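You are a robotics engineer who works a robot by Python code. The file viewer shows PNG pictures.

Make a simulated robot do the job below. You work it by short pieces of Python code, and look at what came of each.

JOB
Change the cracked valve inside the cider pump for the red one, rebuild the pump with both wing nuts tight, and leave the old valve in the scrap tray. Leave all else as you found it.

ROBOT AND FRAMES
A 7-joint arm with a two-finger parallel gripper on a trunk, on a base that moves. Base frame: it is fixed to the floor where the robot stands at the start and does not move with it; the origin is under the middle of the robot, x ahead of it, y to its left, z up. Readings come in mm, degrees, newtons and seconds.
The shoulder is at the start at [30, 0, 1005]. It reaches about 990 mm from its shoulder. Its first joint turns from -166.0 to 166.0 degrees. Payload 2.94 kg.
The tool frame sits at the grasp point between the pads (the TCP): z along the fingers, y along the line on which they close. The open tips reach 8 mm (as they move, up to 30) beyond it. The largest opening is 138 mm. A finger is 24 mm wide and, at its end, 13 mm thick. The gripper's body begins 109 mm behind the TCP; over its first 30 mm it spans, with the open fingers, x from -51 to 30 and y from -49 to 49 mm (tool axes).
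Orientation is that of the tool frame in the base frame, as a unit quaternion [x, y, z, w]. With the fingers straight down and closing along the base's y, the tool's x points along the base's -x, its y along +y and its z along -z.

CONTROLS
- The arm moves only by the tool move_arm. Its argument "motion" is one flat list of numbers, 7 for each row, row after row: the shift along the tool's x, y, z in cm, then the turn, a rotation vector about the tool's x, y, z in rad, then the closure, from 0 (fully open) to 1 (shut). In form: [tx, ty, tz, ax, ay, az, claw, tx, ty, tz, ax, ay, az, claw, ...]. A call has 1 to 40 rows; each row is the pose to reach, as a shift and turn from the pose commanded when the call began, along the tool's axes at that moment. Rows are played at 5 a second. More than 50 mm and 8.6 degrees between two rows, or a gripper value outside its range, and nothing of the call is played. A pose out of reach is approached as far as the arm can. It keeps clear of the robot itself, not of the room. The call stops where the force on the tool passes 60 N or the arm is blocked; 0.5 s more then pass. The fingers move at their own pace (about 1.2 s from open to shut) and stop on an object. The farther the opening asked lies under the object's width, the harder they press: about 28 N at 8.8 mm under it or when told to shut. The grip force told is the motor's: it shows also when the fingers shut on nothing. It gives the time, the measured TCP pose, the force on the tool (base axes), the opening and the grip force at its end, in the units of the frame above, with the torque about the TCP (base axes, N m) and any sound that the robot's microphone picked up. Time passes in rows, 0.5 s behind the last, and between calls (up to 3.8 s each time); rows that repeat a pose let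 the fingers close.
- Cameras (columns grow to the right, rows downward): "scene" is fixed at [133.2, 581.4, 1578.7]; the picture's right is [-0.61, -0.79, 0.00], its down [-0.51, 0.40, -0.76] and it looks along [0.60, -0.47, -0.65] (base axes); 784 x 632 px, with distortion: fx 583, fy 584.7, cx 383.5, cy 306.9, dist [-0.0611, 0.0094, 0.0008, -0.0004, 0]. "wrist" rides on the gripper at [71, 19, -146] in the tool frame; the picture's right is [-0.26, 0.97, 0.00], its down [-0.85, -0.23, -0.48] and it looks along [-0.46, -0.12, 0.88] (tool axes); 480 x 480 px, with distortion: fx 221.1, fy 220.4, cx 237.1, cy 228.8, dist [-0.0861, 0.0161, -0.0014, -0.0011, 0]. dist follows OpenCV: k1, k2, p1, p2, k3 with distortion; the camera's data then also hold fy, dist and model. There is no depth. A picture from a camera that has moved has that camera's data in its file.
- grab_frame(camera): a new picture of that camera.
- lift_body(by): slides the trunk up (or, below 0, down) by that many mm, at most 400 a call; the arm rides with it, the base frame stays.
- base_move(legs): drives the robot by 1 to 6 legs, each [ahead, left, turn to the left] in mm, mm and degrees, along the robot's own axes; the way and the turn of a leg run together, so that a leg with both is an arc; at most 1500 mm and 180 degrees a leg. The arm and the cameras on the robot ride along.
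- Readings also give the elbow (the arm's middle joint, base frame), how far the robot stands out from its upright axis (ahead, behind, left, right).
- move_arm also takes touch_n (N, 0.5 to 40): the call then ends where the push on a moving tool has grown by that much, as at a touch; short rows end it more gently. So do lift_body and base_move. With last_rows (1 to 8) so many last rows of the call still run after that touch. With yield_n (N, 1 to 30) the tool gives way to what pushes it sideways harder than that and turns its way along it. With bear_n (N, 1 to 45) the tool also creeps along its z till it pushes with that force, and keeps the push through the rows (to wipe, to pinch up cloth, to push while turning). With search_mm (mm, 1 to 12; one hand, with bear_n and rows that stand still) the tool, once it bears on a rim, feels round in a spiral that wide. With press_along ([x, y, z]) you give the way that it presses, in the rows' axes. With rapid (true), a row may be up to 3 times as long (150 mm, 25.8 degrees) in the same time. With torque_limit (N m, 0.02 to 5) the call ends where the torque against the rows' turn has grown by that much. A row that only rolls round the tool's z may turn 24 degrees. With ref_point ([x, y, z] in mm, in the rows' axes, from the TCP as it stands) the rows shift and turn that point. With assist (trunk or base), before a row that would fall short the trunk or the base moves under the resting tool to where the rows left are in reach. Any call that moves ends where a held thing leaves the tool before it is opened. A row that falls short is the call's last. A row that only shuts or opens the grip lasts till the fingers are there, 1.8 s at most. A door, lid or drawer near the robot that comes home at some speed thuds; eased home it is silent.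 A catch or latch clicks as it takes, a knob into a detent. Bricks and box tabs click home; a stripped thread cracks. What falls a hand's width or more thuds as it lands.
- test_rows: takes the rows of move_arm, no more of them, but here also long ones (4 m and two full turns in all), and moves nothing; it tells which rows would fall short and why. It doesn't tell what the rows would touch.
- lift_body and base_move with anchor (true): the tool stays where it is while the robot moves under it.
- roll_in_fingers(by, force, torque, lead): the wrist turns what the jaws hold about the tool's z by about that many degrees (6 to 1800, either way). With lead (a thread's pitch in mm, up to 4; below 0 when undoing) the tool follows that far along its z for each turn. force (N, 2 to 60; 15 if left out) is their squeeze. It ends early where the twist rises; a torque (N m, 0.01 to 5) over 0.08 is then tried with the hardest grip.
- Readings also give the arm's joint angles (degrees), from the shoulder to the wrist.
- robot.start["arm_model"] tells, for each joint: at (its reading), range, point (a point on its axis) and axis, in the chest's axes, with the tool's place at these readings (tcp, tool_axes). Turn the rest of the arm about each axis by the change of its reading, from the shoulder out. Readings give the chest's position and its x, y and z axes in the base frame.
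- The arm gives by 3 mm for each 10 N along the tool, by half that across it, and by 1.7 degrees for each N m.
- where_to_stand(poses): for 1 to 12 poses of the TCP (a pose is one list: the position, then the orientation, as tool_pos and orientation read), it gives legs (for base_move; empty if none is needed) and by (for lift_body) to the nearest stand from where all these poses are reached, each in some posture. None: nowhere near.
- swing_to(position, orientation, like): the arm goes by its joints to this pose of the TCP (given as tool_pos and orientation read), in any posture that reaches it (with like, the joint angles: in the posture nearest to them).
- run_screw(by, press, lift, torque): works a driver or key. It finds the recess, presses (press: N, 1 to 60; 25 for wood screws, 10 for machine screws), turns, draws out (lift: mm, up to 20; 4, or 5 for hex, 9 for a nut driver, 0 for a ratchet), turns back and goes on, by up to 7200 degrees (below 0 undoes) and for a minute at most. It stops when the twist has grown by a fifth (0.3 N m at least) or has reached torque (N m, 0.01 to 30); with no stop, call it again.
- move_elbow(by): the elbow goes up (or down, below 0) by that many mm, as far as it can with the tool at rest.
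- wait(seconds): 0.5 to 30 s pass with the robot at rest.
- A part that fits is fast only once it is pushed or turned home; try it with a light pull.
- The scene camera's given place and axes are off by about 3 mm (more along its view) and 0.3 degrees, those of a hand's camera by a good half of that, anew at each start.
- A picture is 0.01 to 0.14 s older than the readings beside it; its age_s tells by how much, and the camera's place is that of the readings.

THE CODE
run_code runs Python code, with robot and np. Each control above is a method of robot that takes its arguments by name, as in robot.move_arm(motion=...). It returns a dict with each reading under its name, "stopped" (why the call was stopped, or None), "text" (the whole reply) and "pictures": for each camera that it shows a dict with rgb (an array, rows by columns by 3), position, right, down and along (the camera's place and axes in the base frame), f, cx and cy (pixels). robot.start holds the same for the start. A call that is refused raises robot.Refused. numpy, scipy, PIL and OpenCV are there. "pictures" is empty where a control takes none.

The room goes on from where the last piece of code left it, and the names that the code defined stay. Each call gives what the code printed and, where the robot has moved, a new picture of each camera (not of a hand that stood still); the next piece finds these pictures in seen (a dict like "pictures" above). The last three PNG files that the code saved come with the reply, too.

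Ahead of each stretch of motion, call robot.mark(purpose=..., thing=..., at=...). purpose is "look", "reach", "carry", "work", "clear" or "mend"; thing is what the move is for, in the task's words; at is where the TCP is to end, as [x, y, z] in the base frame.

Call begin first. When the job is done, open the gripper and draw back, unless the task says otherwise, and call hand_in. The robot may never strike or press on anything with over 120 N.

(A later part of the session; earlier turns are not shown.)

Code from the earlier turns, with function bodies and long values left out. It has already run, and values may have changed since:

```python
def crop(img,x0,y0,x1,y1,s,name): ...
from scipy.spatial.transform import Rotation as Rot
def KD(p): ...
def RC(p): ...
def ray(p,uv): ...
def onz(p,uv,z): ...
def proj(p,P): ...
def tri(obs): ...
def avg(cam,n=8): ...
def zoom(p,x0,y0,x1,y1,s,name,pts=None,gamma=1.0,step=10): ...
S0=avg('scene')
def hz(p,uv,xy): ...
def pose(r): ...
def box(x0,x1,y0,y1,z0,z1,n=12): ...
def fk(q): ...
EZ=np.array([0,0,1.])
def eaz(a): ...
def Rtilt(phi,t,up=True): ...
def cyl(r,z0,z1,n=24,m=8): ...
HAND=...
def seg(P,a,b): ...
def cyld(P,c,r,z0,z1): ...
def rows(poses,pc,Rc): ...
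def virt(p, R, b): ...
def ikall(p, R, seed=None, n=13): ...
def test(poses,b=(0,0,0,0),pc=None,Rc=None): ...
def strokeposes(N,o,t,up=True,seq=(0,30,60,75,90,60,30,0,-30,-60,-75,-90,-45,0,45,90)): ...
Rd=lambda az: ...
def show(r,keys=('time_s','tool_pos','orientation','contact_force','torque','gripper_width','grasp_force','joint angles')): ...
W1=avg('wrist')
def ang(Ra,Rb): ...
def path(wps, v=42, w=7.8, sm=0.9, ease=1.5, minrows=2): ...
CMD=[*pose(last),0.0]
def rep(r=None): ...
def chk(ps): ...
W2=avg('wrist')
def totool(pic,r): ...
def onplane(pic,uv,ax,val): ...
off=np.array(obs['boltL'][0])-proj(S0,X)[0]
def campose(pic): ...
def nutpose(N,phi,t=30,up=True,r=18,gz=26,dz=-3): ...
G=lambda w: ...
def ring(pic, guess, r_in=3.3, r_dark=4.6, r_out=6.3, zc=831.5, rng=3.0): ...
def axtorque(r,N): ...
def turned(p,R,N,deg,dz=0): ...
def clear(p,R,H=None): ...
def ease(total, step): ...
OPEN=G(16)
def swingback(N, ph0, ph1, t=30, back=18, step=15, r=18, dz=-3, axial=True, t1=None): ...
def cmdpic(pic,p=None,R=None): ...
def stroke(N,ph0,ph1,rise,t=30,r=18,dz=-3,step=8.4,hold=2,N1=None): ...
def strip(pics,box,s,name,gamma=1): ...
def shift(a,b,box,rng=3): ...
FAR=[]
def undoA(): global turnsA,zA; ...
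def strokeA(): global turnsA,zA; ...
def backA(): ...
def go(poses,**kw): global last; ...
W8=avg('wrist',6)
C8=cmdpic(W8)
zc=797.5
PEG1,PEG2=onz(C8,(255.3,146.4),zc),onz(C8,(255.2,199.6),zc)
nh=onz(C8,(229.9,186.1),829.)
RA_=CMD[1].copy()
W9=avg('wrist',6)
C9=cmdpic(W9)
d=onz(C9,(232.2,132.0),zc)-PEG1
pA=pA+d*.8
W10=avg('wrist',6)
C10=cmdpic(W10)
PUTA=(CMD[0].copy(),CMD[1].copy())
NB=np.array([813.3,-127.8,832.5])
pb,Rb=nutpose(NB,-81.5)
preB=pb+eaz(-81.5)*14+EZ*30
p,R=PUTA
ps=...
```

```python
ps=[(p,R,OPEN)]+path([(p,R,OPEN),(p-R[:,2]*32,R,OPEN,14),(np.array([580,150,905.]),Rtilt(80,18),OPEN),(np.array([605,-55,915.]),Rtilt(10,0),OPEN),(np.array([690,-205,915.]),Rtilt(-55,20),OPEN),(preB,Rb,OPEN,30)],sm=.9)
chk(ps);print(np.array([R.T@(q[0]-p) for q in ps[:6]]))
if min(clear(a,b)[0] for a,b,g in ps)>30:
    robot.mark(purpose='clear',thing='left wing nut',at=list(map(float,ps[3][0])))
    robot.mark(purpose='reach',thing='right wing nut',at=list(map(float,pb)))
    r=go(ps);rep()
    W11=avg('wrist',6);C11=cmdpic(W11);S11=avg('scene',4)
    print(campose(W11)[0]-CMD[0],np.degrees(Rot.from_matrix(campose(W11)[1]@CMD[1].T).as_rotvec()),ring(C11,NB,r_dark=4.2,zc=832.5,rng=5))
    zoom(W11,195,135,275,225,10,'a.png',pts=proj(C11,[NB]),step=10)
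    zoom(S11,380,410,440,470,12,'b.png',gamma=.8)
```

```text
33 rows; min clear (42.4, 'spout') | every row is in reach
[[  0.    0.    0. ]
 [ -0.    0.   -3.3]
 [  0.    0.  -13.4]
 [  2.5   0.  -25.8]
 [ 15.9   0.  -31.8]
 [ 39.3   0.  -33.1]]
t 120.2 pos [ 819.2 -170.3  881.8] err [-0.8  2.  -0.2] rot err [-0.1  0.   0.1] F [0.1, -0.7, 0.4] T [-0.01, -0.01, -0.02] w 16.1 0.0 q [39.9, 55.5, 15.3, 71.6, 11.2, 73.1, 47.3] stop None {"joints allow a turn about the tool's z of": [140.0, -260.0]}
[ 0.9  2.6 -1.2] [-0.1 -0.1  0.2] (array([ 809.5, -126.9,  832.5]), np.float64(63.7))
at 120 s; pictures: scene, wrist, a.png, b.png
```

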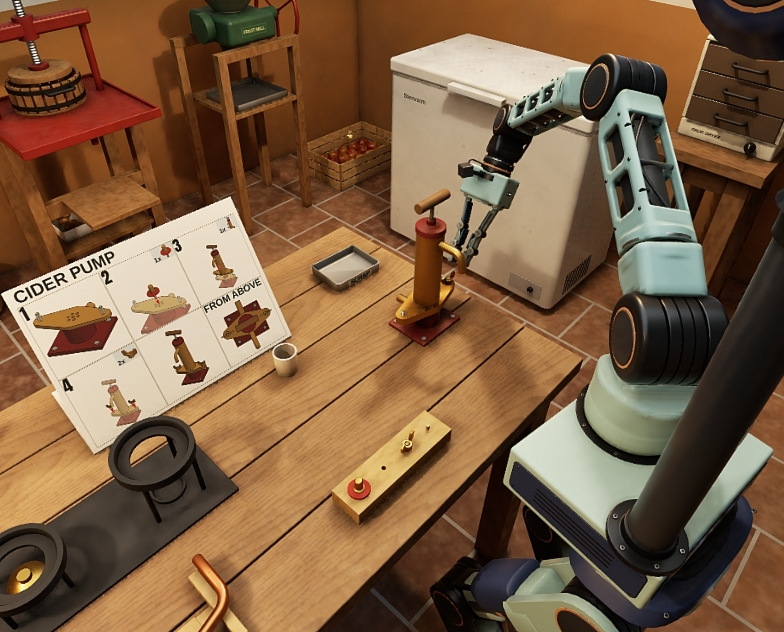

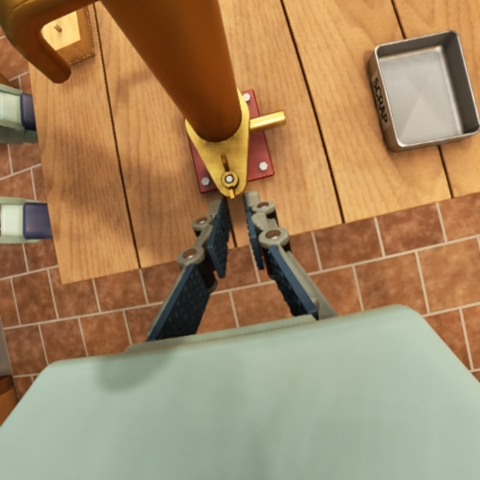

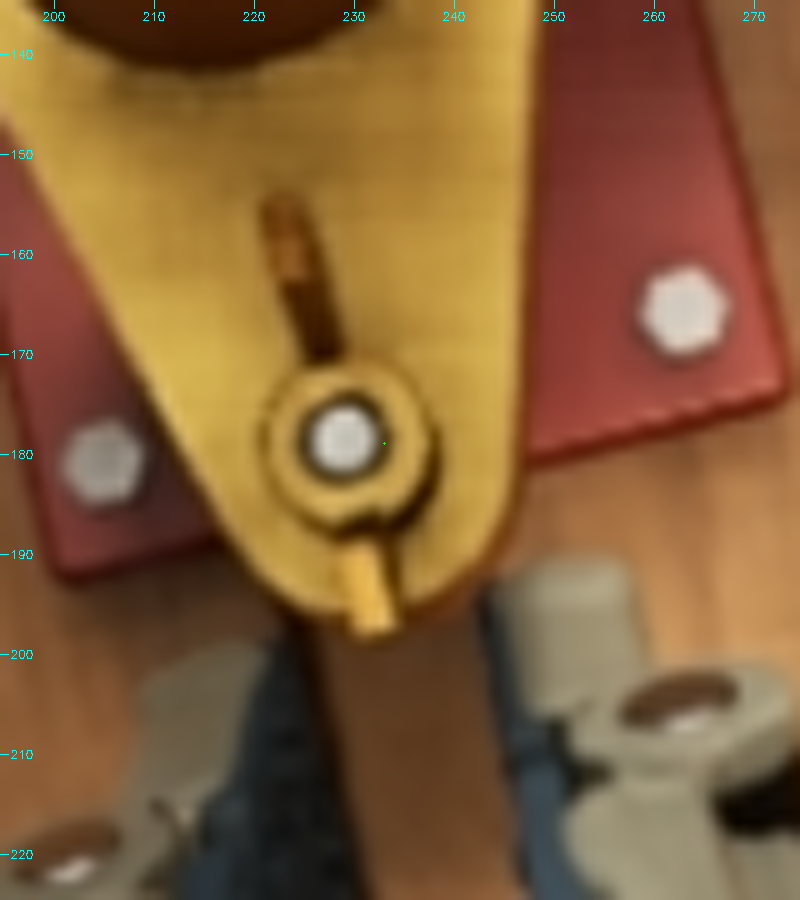

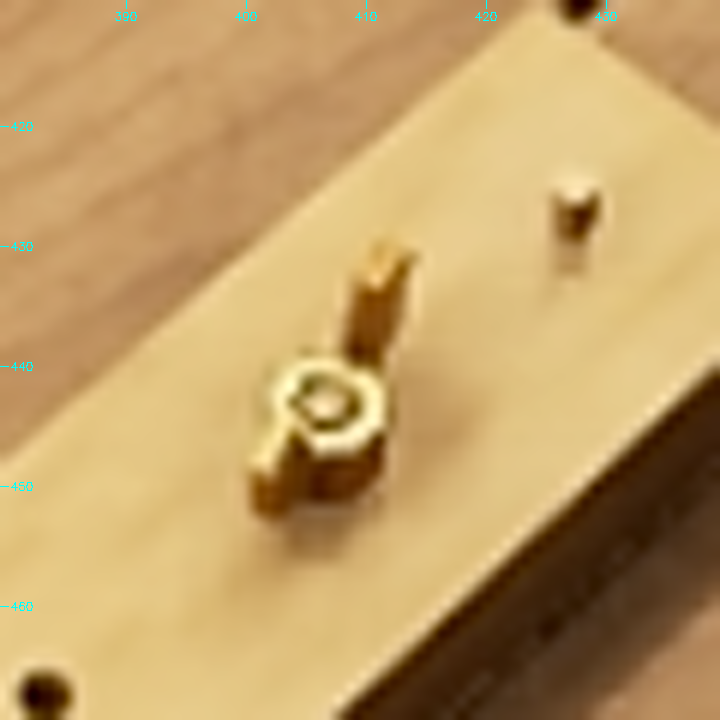

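```python
a=onz(C11,(222.7,153.7),841);b=onz(C11,(232.3,198),841);print('wing az',np.degrees(np.arctan2(*(b-a)[1::-1])))
NB=np.array([810.5,-127.2,832.8]);PA=97.8;PC=np.array([801.1,-57.7]);OB=-82.2
pb,Rb=nutpose(NB,OB)
ps=path([tuple(CMD),(pb-Rb[:,2]*16,Rb,OPEN,18),(pb,Rb,OPEN,10)],sm=.6)
r=go(ps,touch_n=8);rep()
W12=avg('wrist',4);C12=cmdpic(W12);c=ring(C12,NB,r_dark=4.2,zc=832.8);print(c)
zoom(W12,200,150,280,240,10,'a.png',pts=proj(C12,[NB]))
if not r['stopped'] and np.linalg.norm(c[0][:2]-NB[:2])<2.5:
    robot.mark(purpose='work',thing='right wing nut',at=list(map(float,nutpose(NB,OB+90)[0])))
    r=go([(pb,Rb,1.)]+[(*nutpose(NB,OB+d),1.) for d in(1.5,3,3,3)],touch_n=30);rep();print('tau',axtorque(r,NB))
    for dd in((5,7,7,7),(9.5,12,12,12)):
        r=go([(*nutpose(NB,OB+d),1.) for d in dd],touch_n=30);rep();print('tau',axtorque(r,NB))
```

```text
wing az -82.60205970569893
t 122.0 pos [ 813.6 -157.1  851.1] err [-1.1  0.8 -1.2] rot err [-0.1 -0.  -0.3] F [0.1, 0.5, 0.3] T [-0.01, 0.0, -0.01] w 16.1 0.2 q [39.6, 56.3, 15.1, 75.9, 12.0, 67.7, 46.9] stop None {"joints allow a turn about the tool's z of": [140.0, -260.0]}
(array([ 810.2, -126.8,  832.8]), np.float64(73.4))
t 123.6 pos [ 817.3 -157.3  851.3] err [ 1.   0.4 -1. ] rot err [-0.2  0.  -0.3] F [3.4, 0.5, 0.9] T [-0.01, -0.07, -0.16] w 4.3 26.0 q [38.9, 57.3, 15.2, 73.8, 10.7, 69.6, 45.7] stop None {'mean force': [3.58, 0.88, 0.18], "joints allow a turn about the tool's z of": [150.0, -250.0]}
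tau -0.05426
t 124.6 pos [ 816.8 -156.2  850.2] err [-1.6  1.  -2.1] rot err [-0.2 -0.2 -0.6] F [2.8, 0.9, 0.9] T [0.03, -0.02, -0.12] w 4.3 26.3 q [38.0, 58.4, 15.3, 71.3, 9.3, 71.8, 43.7] stop None {'mean force': [2.06, 0.62, 0.13], "joints allow a turn about the tool's z of": [150.0, -250.0]}
tau -0.033130000000000076
t 125.6 pos [ 820.  -155.3  851.8] err [-1.   1.1 -0.5] rot err [-0.1 -0.1 -0.3] F [2.9, 0.2, 0.3] T [0.02, -0.13, -0.1] w 4.3 25.1 q [36.7, 60.1, 15.5, 67.9, 7.2, 75.0, 41.0] stop None {'mean force': [3.31, 0.33, 0.16], "joints allow a turn about the tool's z of": [150.0, -240.0]}
tau -0.016609999999999986
at 126 s; pictures: scene, wrist, a.png
```

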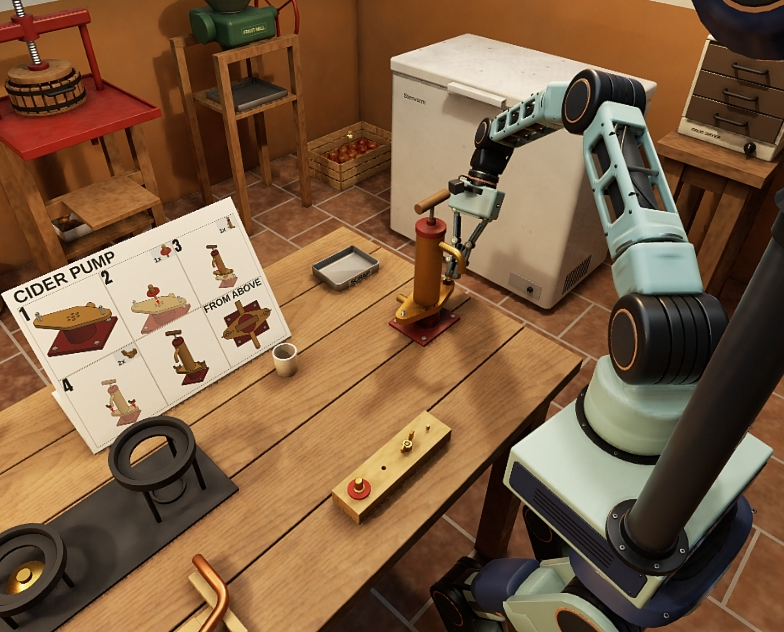

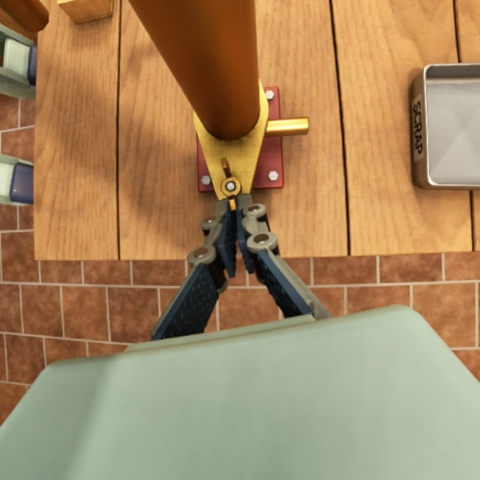

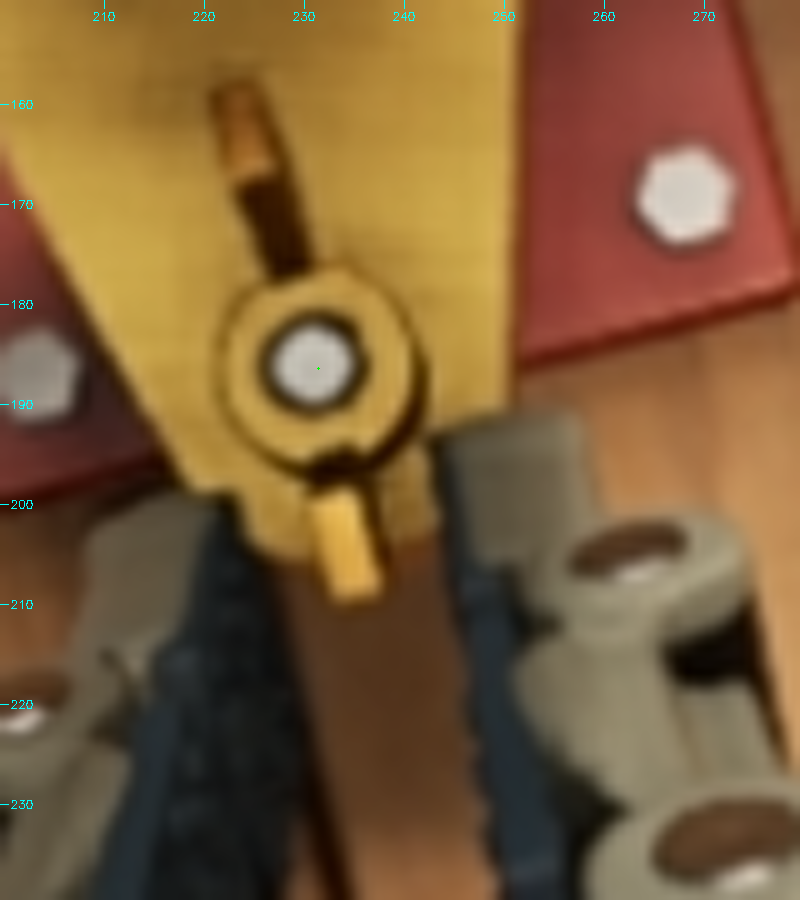

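```python
NB=np.array([811.0,-127.1,832.8])
ps=[(*nutpose(NB+EZ*.9*(12+d)/90,OB+12+d),1.) for d in ease(78,8.4)];ps+=[ps[-1]]*2
zB=833.2
ps2=swingback(np.r_[NB[:2],zB],OB+90,OB-90,axial=False)
print([clear(p,R) for p,R,g in ps][-4:],[clear(p,R) for p,R,g in ps2][:5],[clear(p,R) for p,R,g in ps2][-4:])
t=robot.test_rows(motion=rows(ps+ps2,CMD[0],CMD[1]))['text'];print(t)
if t.startswith('every'):
    r=go(ps,touch_n=25);rep();print('tau',axtorque(r,NB))
    WB=[avg('wrist',4)];SB=[avg('scene',6)];print(ring(cmdpic(WB[0]),NB,r_dark=4.2,zc=zB))
    zoom(SB[0],380,130,520,330,5,'a.png',gamma=.8,step=20)
```

```text
[(16.9, 'barrel'), (14.8, 'barrel'), (14.8, 'barrel'), (14.8, 'barrel')] [(47.0, 'handle'), (14.8, 'barrel'), (14.8, 'barrel'), (18.8, 'barrel'), (28.4, 'handle')] [(14.2, 'barrel'), (13.4, 'spout'), (13.1, 'spout'), (13.1, 'spout')]
every row is in reach
t 128.6 pos [ 842.2 -121.5  851.5] err [ 0.5  1.4 -1.7] rot err [-0.3 -0.1  0.1] F [3.8, 0.7, -0.5] T [0.03, -0.02, 0.01] w 4.3 25.2 q [17.5, 69.1, 18.6, 49.8, -24.5, 93.1, -8.5] stop None {'mean force': [3.8, 0.24, 0.03], "joints allow a turn about the tool's z of": [200.0, -170.0]}
tau 0.010560000000000054
(array([ 810.5, -128.3,  833.2]), np.float64(91.4))
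at 129 s; pictures: scene, wrist, a.png
```

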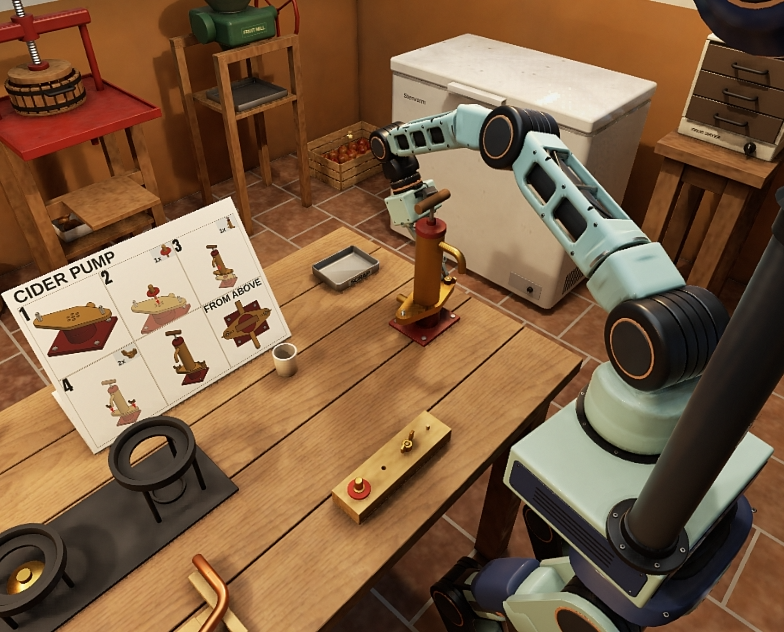

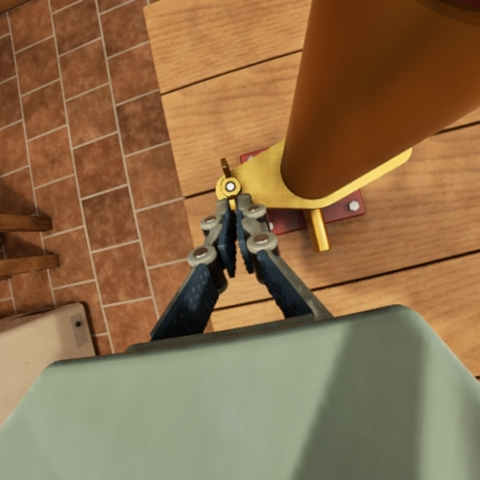

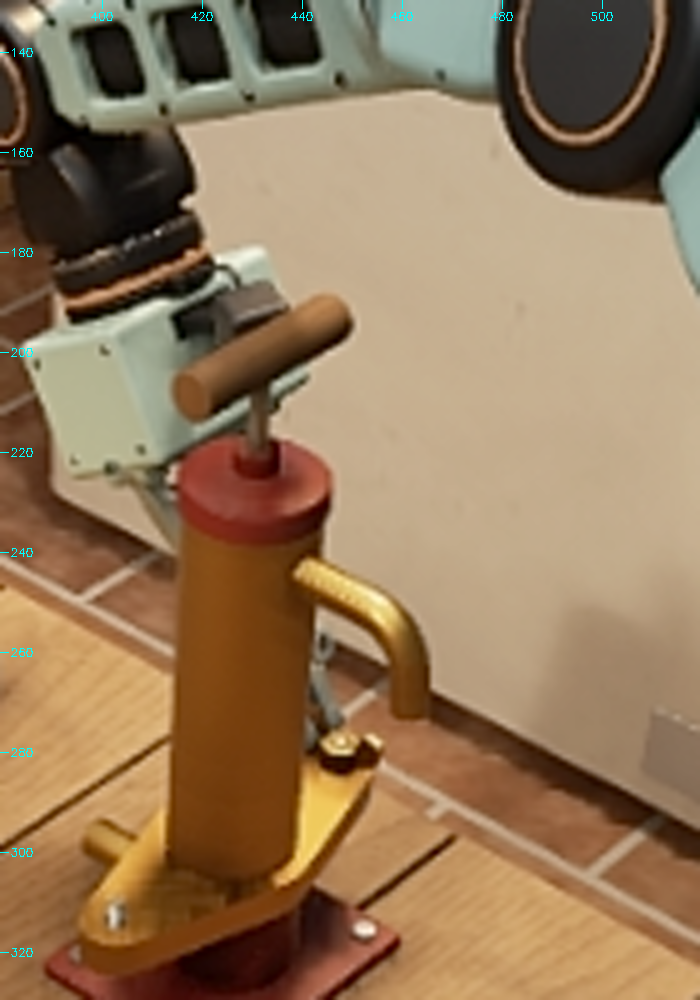

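```python
turnsB=90;NB=np.array([811.3,-127.1,832.8])
def backB():
    N=np.r_[NB[:2],zB]
    ps=swingback(N,OB+90,OB-90,axial=True)
    robot.mark(purpose='reach',thing='right wing nut',at=list(map(float,ps[-1][0])))
    r=go(ps,rapid=True)
    W=avg('wrist',3);FAR.append(W);c=ring(cmdpic(W),N,r_dark=4.2,zc=zB)
    print('near',c,np.array(r['tool_pos'])-CMD[0],r['contact_force'],r['joint angles'])
    if r['stopped'] or np.linalg.norm(r['contact_force'])>4 or np.linalg.norm(c[0][:2]-NB[:2])>2.8: rep();return False
    return True
def strokeB(rise):
    global turnsB,zB
    N=np.r_[NB[:2],zB]
    ps=stroke(N,OB-90,OB+90,rise,hold=3 if rise>2 else 0)
    robot.mark(purpose='work',thing='right wing nut',at=list(map(float,ps[-1][0])))
    r=go(ps,touch_n=25);rep()
    turnsB+=180;zB+=.7
    SB.append(avg('scene',4));WB.append(avg('wrist',3))
    return (not r['stopped']) and (rise<2 or r['mean force'][2]<-2.2)
print(robot.test_rows(motion=rows(swingback(np.r_[NB[:2],zB],OB+90,OB-90),CMD[0],CMD[1]))['text'])
ok=backB() and strokeB(1.0)
strip([FAR[-1],WB[-1]],(212,152,252,215),10,'a.png')
```

```text
every row is in reach
near (array([ 810.3, -125.1,  833.2]), np.float64(101.3)) [-1.4  2.4 -0.4] [0.2, -0.1, -0.2] [64.4, 41.3, 44.2, 128.4, 59.7, -9.3, 77.0]
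t 139.4 pos [ 842.7 -121.5  852.4] err [ 0.7  1.4 -1.3] rot err [-0.4  0.2  0. ] F [-0.2, 0.4, -1.4] T [0.03, -0.06, -0.09] w 4.0 25.6 q [16.2, 68.9, 15.5, 49.4, -21.9, 92.9, -9.6] stop None {"joints allow a turn about the tool's z of": [200.0, -170.0]}
at 139 s; pictures: scene, wrist, a.png
```

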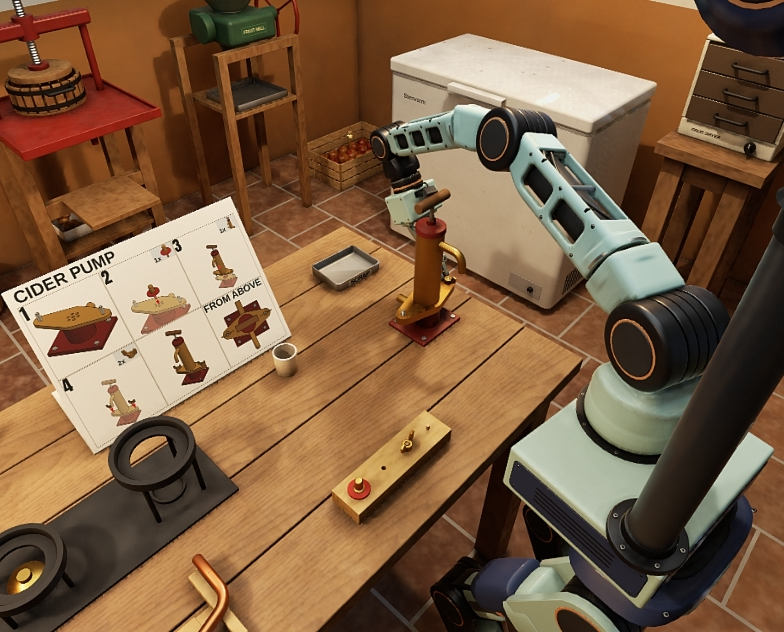

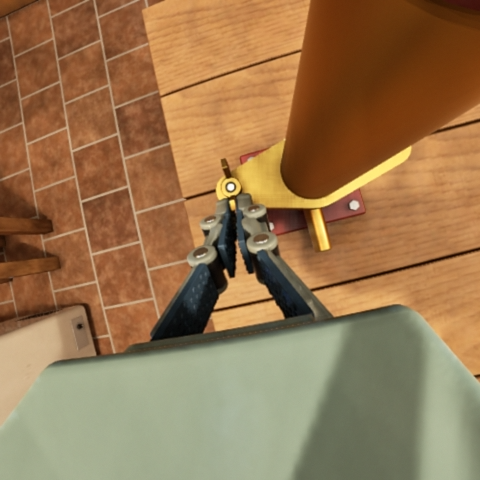

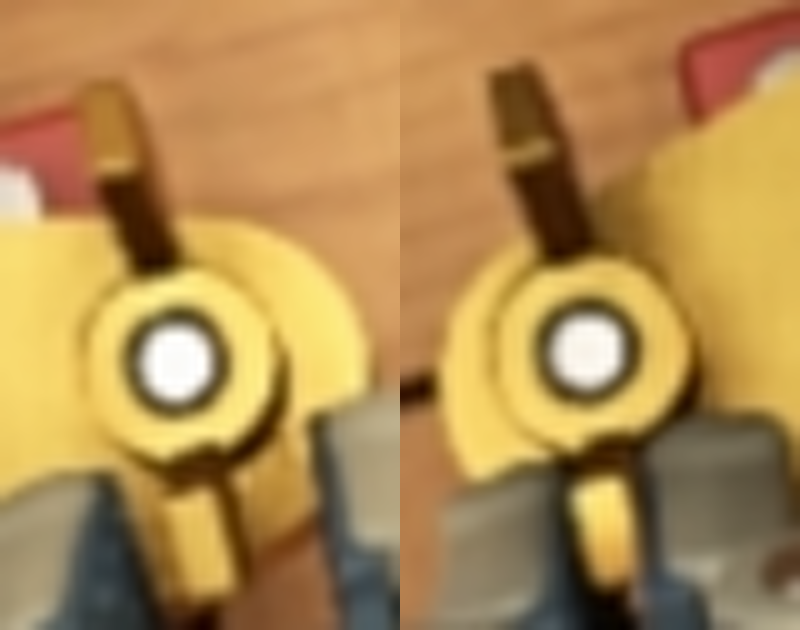

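```python
NB=np.array([811.0,-126.8,832.8])
ok=True
while ok and turnsB<1500:
    ok=backB() and strokeB(1.0 if turnsB<900 else 3.6)
print(turnsB,zB)
strip(WB[-3:],(212,152,252,215),10,'a.png');strip([SB[0]]+SB[-2:],(435,262,465,292),13,'b.png',.7)
```

```text
near (array([ 810.5, -125.8,  833.9]), np.float64(96.0)) [-1.   2.3  0.4] [0.0, 0.0, -0.4] [66.2, 42.1, 46.4, 128.5, 64.7, -10.5, 71.5]
t 149.8 pos [ 841.1 -121.5  853.4] err [-0.6  1.1 -1. ] rot err [-0.3 -0.1  0.1] F [2.8, 1.7, 0.1] T [0.05, 0.12, -0.11] w 4.3 25.8 q [16.1, 68.8, 15.1, 49.5, -21.6, 92.7, -9.8] stop None {"joints allow a turn about the tool's z of": [200.0, -170.0]}
near (array([ 811.4, -124.5,  834.6]), np.float64(93.4)) [-2.2  0.7  0.4] [-0.3, 0.3, -0.4] [68.2, 43.9, 48.8, 128.4, 67.9, -12.7, 67.1]
t 161.1 pos [ 842.2 -121.6  853.4] err [ 0.5  1.  -1.7] rot err [-0.3 -0.1 -0. ] F [3.5, 4.2, 0.8] T [0.1, -0.11, -0.08] w 3.8 26.2 q [14.9, 68.8, 12.4, 49.1, -19.3, 92.6, -10.8] stop None {"joints allow a turn about the tool's z of": [200.0, -170.0]}
near (array([ 810.6, -125.7,  835.3]), np.float64(95.8)) [-1.6  2.1 -0.8] [-0.3, 0.1, 0.3] [69.9, 45.5, 51.2, 128.5, 68.3, -14.9, 65.7]
t 172.1 pos [ 842.6 -120.9  855.3] err [ 0.9  1.7 -0.5] rot err [-0.3 -0.1  0.1] F [3.7, 0.6, 0.2] T [-0.01, -0.02, 0.0] w 4.3 26.1 q [13.9, 68.3, 9.5, 49.6, -16.9, 92.0, -12.0] stop None {"joints allow a turn about the tool's z of": [200.0, -170.0]}
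near (array([ 810.1, -125.6,  836. ]), np.float64(93.3)) [-0.4  1.5 -0.9] [-0.2, 1.1, -0.2] [67.0, 42.8, 47.6, 128.4, 67.0, -11.6, 68.8]
t 182.7 pos [ 840.6 -121.   856.6] err [-1.1  1.6  0.1] rot err [-0.4  0.1  0.1] F [3.7, -1.5, 0.2] T [-0.02, 0.01, 0.06] w 3.9 25.5 q [14.2, 68.2, 10.8, 49.6, -18.1, 92.3, -11.4] stop None {"joints allow a turn about the tool's z of": [200.0, -170.0]}
near (array([ 810.6, -126.3,  836.7]), np.float64(98.6)) [-0.8  2.1 -1.7] [0.7, 0.0, 0.5] [69.5, 45.0, 50.7, 128.5, 68.5, -14.1, 65.6]
t 193.5 pos [ 842.2 -120.   855.6] err [ 0.5  2.6 -4.2] rot err [-0. -0.  0.] F [-0.4, -0.3, -7.9] T [0.06, -0.21, -0.03] w 3.9 25.4 q [14.2, 68.1, 10.2, 49.9, -17.2, 91.9, -11.7] stop None {'mean force': [0.87, -0.3, -7.04], "joints allow a turn about the tool's z of": [200.0, -170.0]}
near (array([ 810.7, -125.2,  837.4]), np.float64(92.1)) [ 0.4 -0.2 -2.6] [0.2, -0.1, -0.4] [36.3, 32.0, 11.7, 128.5, 115.4, 11.5, 31.0]
t 204.7 pos [ 841.5 -121.8  855.5] err [-0.2  0.8 -5. ] rot err [-0.1 -0.3 -0.3] F [0.3, 0.8, -11.1] T [0.1, -0.3, -0.04] w 4.0 25.8 q [13.2, 67.7, 7.6, 50.2, -15.1, 91.5, -12.5] stop None {'mean force': [1.83, 1.29, -11.71], "joints allow a turn about the tool's z of": [200.0, -170.0]}
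near (array([ 810.4, -126.7,  838.1]), np.float64(93.0)) [-0.8  2.2 -1.1] [-0.1, -0.3, -0.5] [36.9, 31.9, 12.4, 128.6, 115.2, 11.2, 31.2]
t 216.2 pos [ 842.8 -121.5  858.3] err [ 1.1  1.1 -2.9] rot err [-0.3  0.1 -0.1] F [-0.1, 0.6, 0.0] T [-0.01, -0.02, -0.03] w 3.8 25.4 q [13.7, 68.1, 9.2, 49.3, -16.6, 92.5, -12.1] stop None {'mean force': [-0.03, 0.15, -0.05], "joints allow a turn about the tool's z of": [200.0, -170.0]}
1530 838.8000000000004
at 216 s; pictures: scene, wrist, a.png, b.png
```

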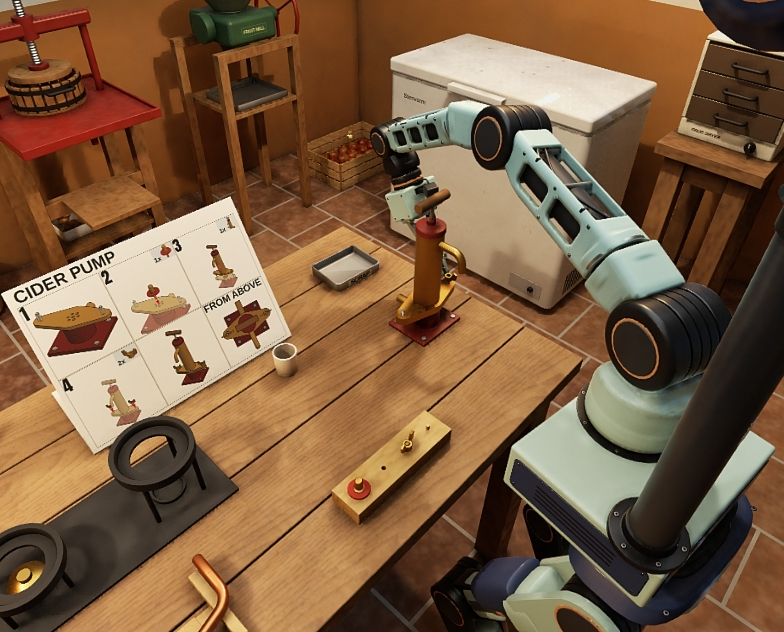

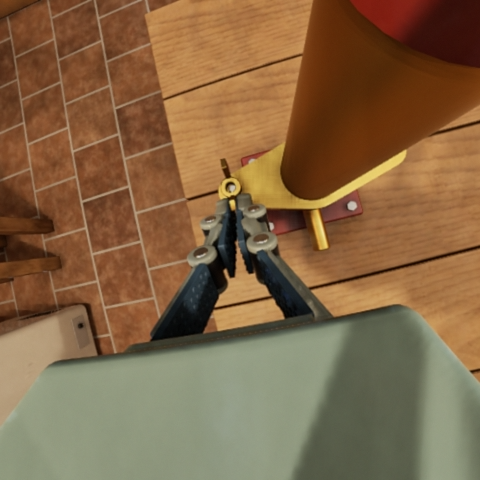

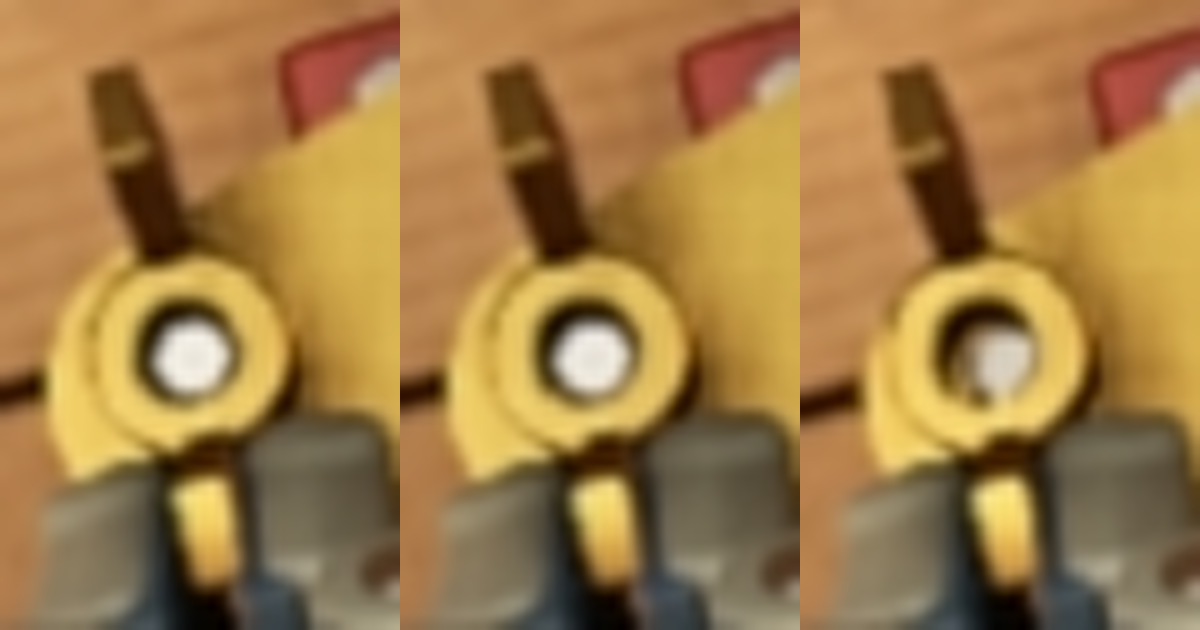

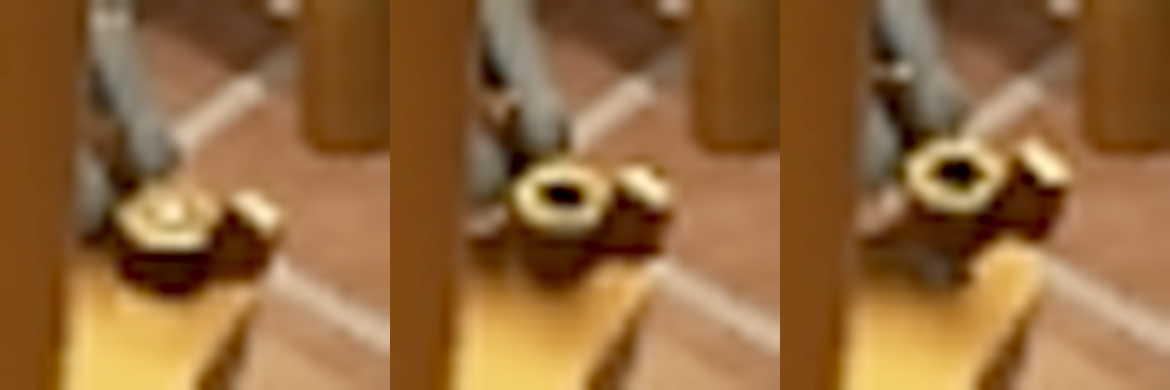

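```python
OFFB=(CMD[0].copy(),CMD[1].copy())
PEG1=PEG1+d if PEG1[1]<139.5 else PEG1
PEG1=np.array([572.,139.9,799.5]);PHB=7.8
p1,R1=nutpose(PEG1+[9,-18,32],PHB)
p,R=OFFB
ps=path([(p,R,1.),(p+EZ*17,R,1.,8),(p+[-12,-50,32],Rtilt(-2,26),1.,22),(np.array([715,-205,900.]),Rtilt(-10,8),1.),(np.array([612,-90,900.]),Rtilt(0,0),1.),(np.array([592,50,885.]),Rtilt(PHB,12),1.),(p1,R1,1.,25)],sm=.9)
chk(ps);print([clear(p,R)[0] for p,R,g in ps]);print(np.array([q[0]-p for q in ps[:6]]))
cl=[clear(p,R)[0] for p,R,g in ps]
if min(cl)>11 and min(cl[6:])>30:
    robot.mark(purpose='carry',thing='right wing nut',at=list(map(float,nutpose(PEG1,PHB)[0])))
    r=go(ps);rep()
    W13=avg('wrist',6);C13=cmdpic(W13)
    print(campose(W13)[0]-CMD[0],np.degrees(Rot.from_matrix(campose(W13)[1]@CMD[1].T).as_rotvec()))
    zoom(W13,205,135,325,215,8,'a.png',pts=proj(C13,[PEG1,PEG2,PEG1+[9,-18,32]]),step=10)
```

```text
20 rows; min clear (14.6, 'barrel') | every row is in reach
[14.6, 14.6, 16.2, 14.6, 20.9, 34.4, 37.6, 52.3, 60.5, 46.0, 50.0, 61.7, 64.3, 65.5, 84.2, 99.8, 97.6, 97.2, 101.5, 104.4]
[[ -0.   -0.    1.9]
 [ -0.   -0.1   8. ]
 [ -0.8  -3.4  15.5]
 [ -4.3 -17.7  22.2]
 [-10.7 -37.3  28.2]
 [-31.2 -53.8  32.6]]
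t 220.7 pos [611.3 128.4 850.8] err [-0.4  2.3 -0.2] rot err [-0.  -0.   0.2] F [1.2, -0.8, -0.5] T [0.0, -0.03, 0.01] w 3.8 25.7 q [1.0, 41.6, 22.2, 112.0, -10.0, 59.1, 19.3] stop None {"joints allow a turn about the tool's z of": [220.0, -240.0]}
[-1.7  1.7 -0. ] [0.1 0.1 0.2]
at 221 s; pictures: scene, wrist, a.png
```

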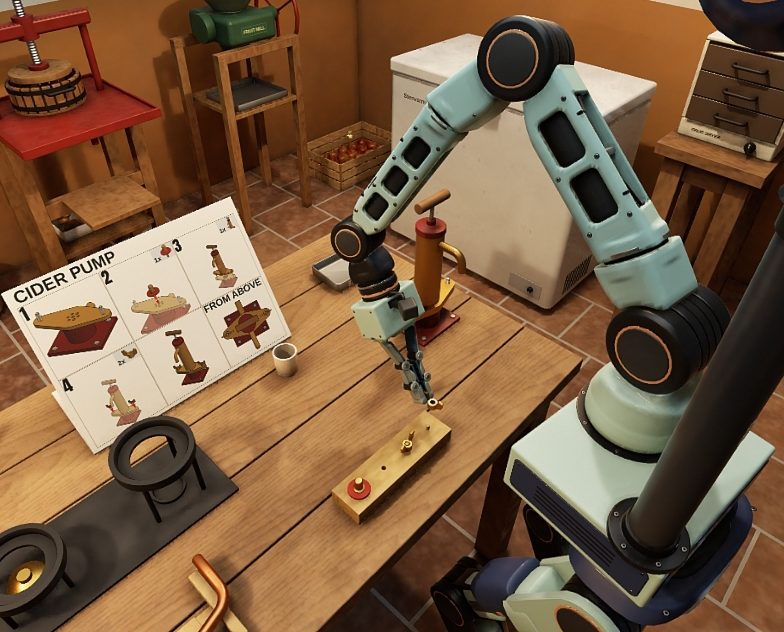

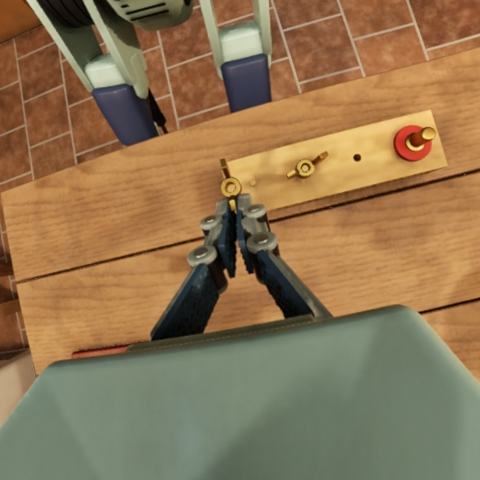

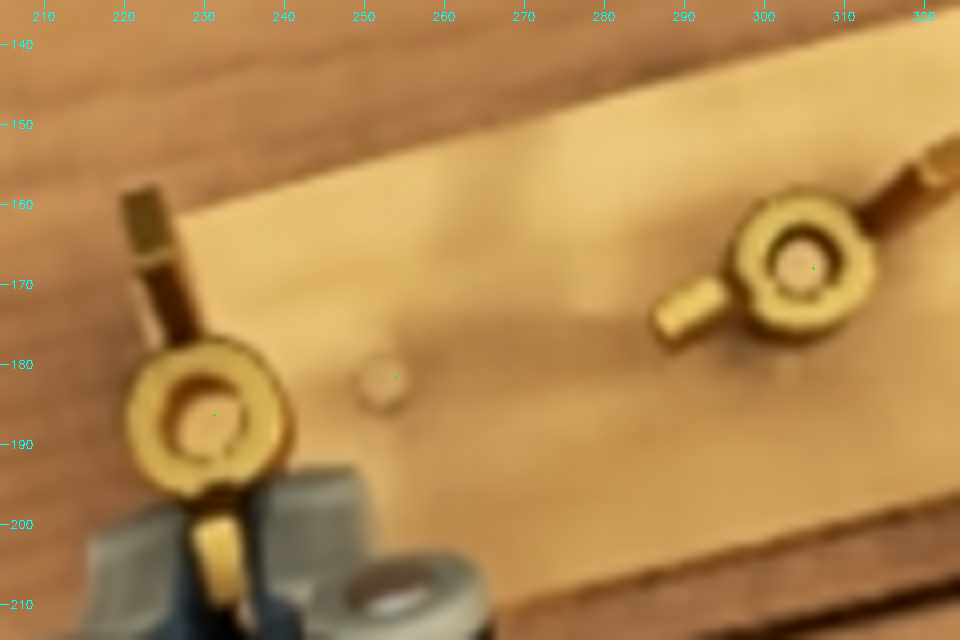

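```python
pg=onz(C13,(252.3,182.3),797.5);pg2=onz(C13,(304.6,167.8),797.5);nh=onz(C13,(230.2,186.6),831.);print(pg,pg2,np.linalg.norm(pg-pg2),nh)
pB=CMD[0]+pg-nh;RB_=CMD[1].copy()
ps=path([tuple(CMD),(pB+EZ*20,RB_,1.,14),(pB+EZ*11,RB_,1.,5)],sm=.5)+[(pB+EZ*h,RB_,1.) for h in(8.5,6,4,2.5,1.2,0,0)]
r=go(ps,touch_n=5);rep();print(CMD[0]-pB)
W14=avg('wrist',6);S14=avg('scene',4)
zoom(W14,205,135,325,215,8,'a.png',step=10);zoom(S14,390,400,450,460,12,'b.png',gamma=.8)
```

```text
[572.  138.2 797.5] [563.9 189.7 797.5] 52.058504896818484 [581.  120.9 831. ]
STOP stopped in row 12: the force on the tool changed by as much as was asked; the commanded pose now lies on the row's line, as far along as the tool got
t 224.0 pos [602.4 146.6 819.7] err [-0.3  3.1 -0.8] rot err [-0.  -0.   0.2] F [0.7, -0.4, 0.6] T [0.01, 0.0, -0.04] w 3.8 25.6 q [-1.9, 45.5, 21.5, 112.0, -10.4, 54.9, 21.7] stop stopped in row 12: the force on the tool changed by as much as was asked; the commanded pose now lies on the row's line, as far along as the tool got {"joints allow a turn about the tool's z of": [210.0, -240.0], 'stopped in row 12': "the force on the tool changed by as much as was asked; the commanded pose now lies on the row's line, as far along as the tool got"}
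[0. 0. 3.]
at 224 s; pictures: scene, wrist, a.png, b.png
```

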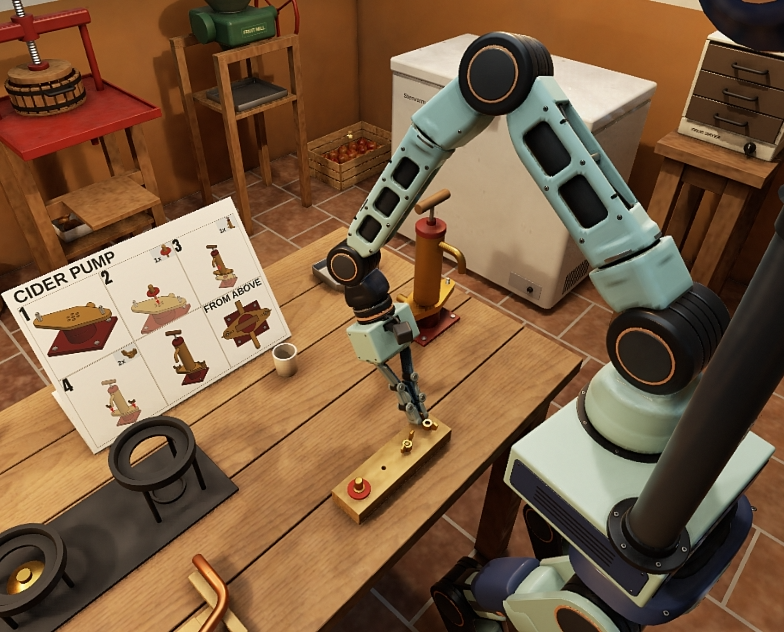

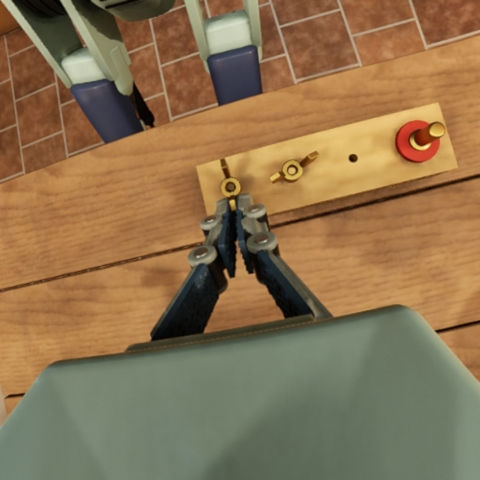

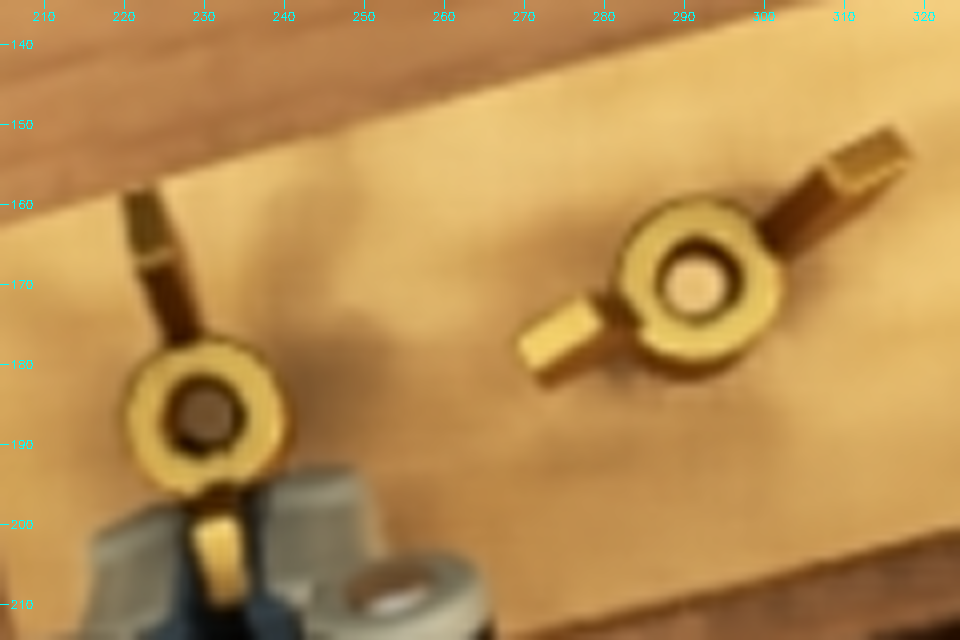

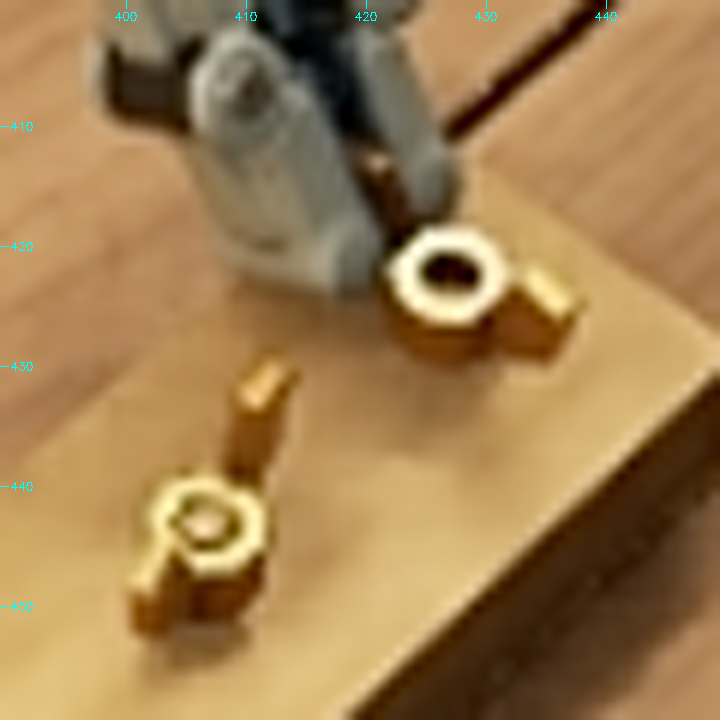

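```python
PUTB=(CMD[0].copy(),CMD[1].copy())
PC=np.array([801.35,-57.55]);PA=97.9
def sproj(P): return proj(S0,P)+off
s=eaz(PA+90);c=np.r_[801.,-56.4,0]
pts=[c+eaz(a)*29.5+EZ*z for a in range(0,360,15) for z in (996.3,)]+[c+eaz(a)*29.5+EZ*983 for a in range(60,230,15)]+[c+s*r_+EZ*z for r_ in (28,35,45) for z in(975,965,955)]
pts+=[c+eaz(PA)*u+EZ*1048 for u in(-40,40)]
zoom(S0,400,180,480,280,11,'a.png',pts=sproj(pts),gamma=.8)
pts=[np.r_[792,11.7,z] for z in (831.5,826,822,814)]+[np.r_[792,11.7,z]+eaz(a)*14 for z in (823,815,807) for a in range(60,230,15)]
zoom(SB[0],385,295,425,335,22,'b.png',pts=sproj(pts),gamma=.7,step=5)
```

```text
at 224 s; pictures: a.png, b.png
```

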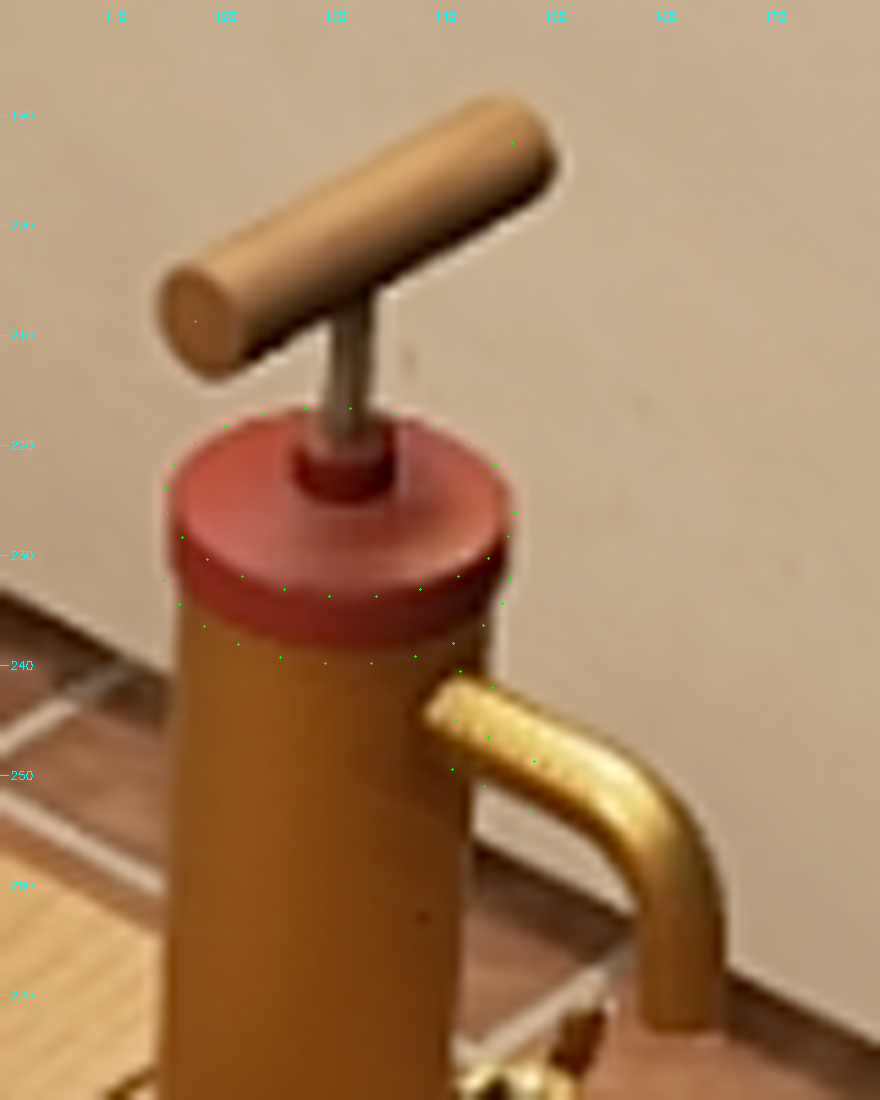

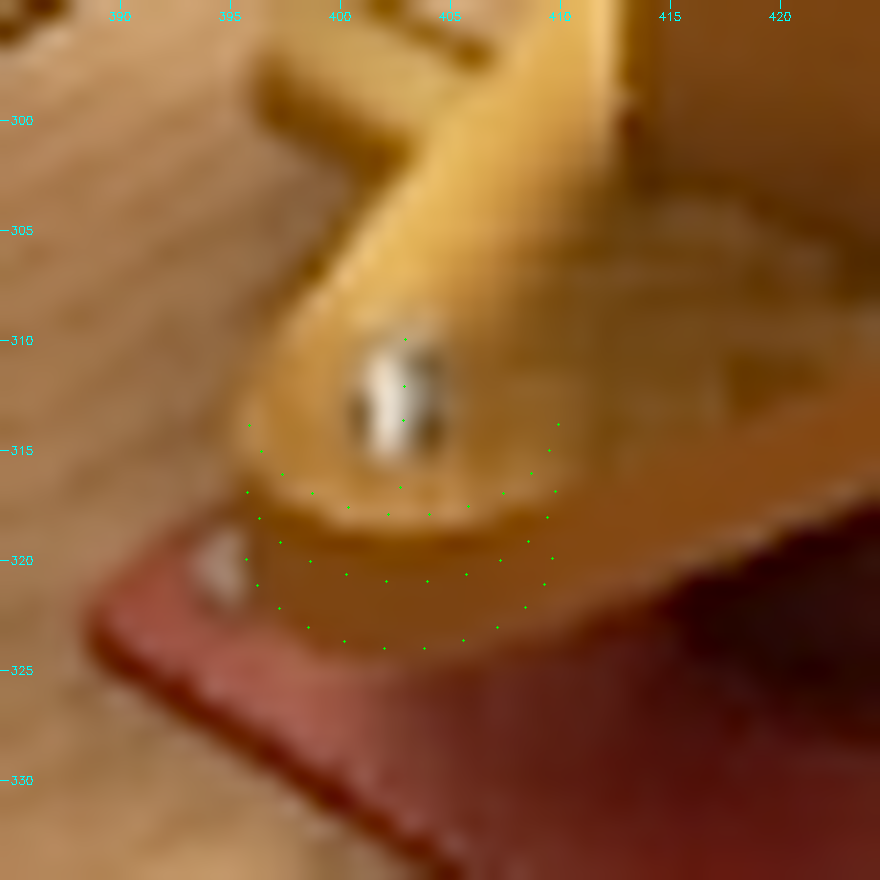

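```python
p,R=PUTB
Rc=Rtilt(PA,0);pc=np.r_[PC,1007.]
ps=[(p,R,OPEN)]+path([(p,R,OPEN),(p-R[:,2]*34,R,OPEN,14),(np.array([700,130,985.]),Rtilt(50,12),G(60)),(pc+eaz(PA)*85+EZ*62,Rc,G(88)),(pc+EZ*45,Rc,G(88),35),(pc,Rc,G(88),16)],sm=.8)
def handpts(w):
    return np.vstack([HAND[:-len(box(-15,15,-42,42,-111,-25))],box(-13,13,w/2,w/2+13,-45,29),box(-13,13,-w/2-13,-w/2,-45,29),box(-15,15,w/2+3,w/2+30,-111,-25),box(-15,15,-w/2-30,-w/2-3,-111,-25)])
def clear(p,R,H=None):
    P=p+(HAND if H is None else H)@R.T;c=np.r_[PC,0];u=eaz(PA);s=eaz(PA+90)
    d={'barrel':cyld(P,PC,27,821,986),'cap':cyld(P,PC,29,985,997),'handle':seg(P,c+u*33+EZ*1048,c-u*33+EZ*1048)-11,
       'spout':np.minimum(seg(P,c+EZ*964,c+s*80+EZ*961),seg(P,c+s*82+EZ*961,c+s*82+EZ*915))-7.5}
    k=min(d,key=lambda k:d[k].min());return float(round(d[k].min(),1)),k
cl=[clear(a,b,handpts(138*(1-g))) for a,b,g in ps];print(cl);t=robot.test_rows(motion=rows(ps,CMD[0],CMD[1]))['text'];print(t)
if min(cl)[0]>5 and t.startswith('every'):
    robot.mark(purpose='reach',thing='pump barrel',at=list(map(float,pc)))
    r=go(ps);rep()
    W15=avg('wrist',6);C15=cmdpic(W15);S15=avg('scene',4)
    print(campose(W15)[0]-CMD[0],np.degrees(Rot.from_matrix(campose(W15)[1]@CMD[1].T).as_rotvec()))
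    zoom(W15,150,80,330,300,5,'a.png',pts=proj(C15,[np.r_[PC,997]+eaz(a)*29 for a in range(0,360,15)]+[NB]),step=20)
    zoom(S15,390,160,480,270,9,'b.png',gamma=.8);zoom(S15,390,400,450,460,12,'c.png',gamma=.8)
```

```text
[(123.4, 'handle'), (123.4, 'handle'), (123.4, 'handle'), (124.0, 'handle'), (127.8, 'handle'), (136.2, 'handle'), (147.3, 'handle'), (139.8, 'handle'), (129.4, 'handle'), (117.0, 'handle'), (99.3, 'handle'), (81.4, 'handle'), (66.9, 'handle'), (60.4, 'handle'), (52.3, 'handle'), (46.2, 'handle'), (39.3, 'handle'), (33.1, 'handle'), (30.2, 'cap'), (20.5, 'cap'), (15.0, 'cap'), (12.3, 'spout'), (8.2, 'spout')]
every row is in reach
t 229.3 pos [ 800.5  -54.  1005.5] err [-0.9  3.5 -1.5] rot err [-0.2  0.1 -0. ] F [0.1, 0.0, -0.4] T [-0.03, 0.0, 0.01] w 88.0 0.1 q [36.0, 28.3, 37.0, 98.0, -19.4, 60.3, -90.5] stop None {"joints allow a turn about the tool's z of": [320.0, -110.0]}
[-0.4  1.6 -1.3] [-0.2  0.2  0.1]
at 229 s; pictures: scene, wrist, a.png, b.png, c.png
```

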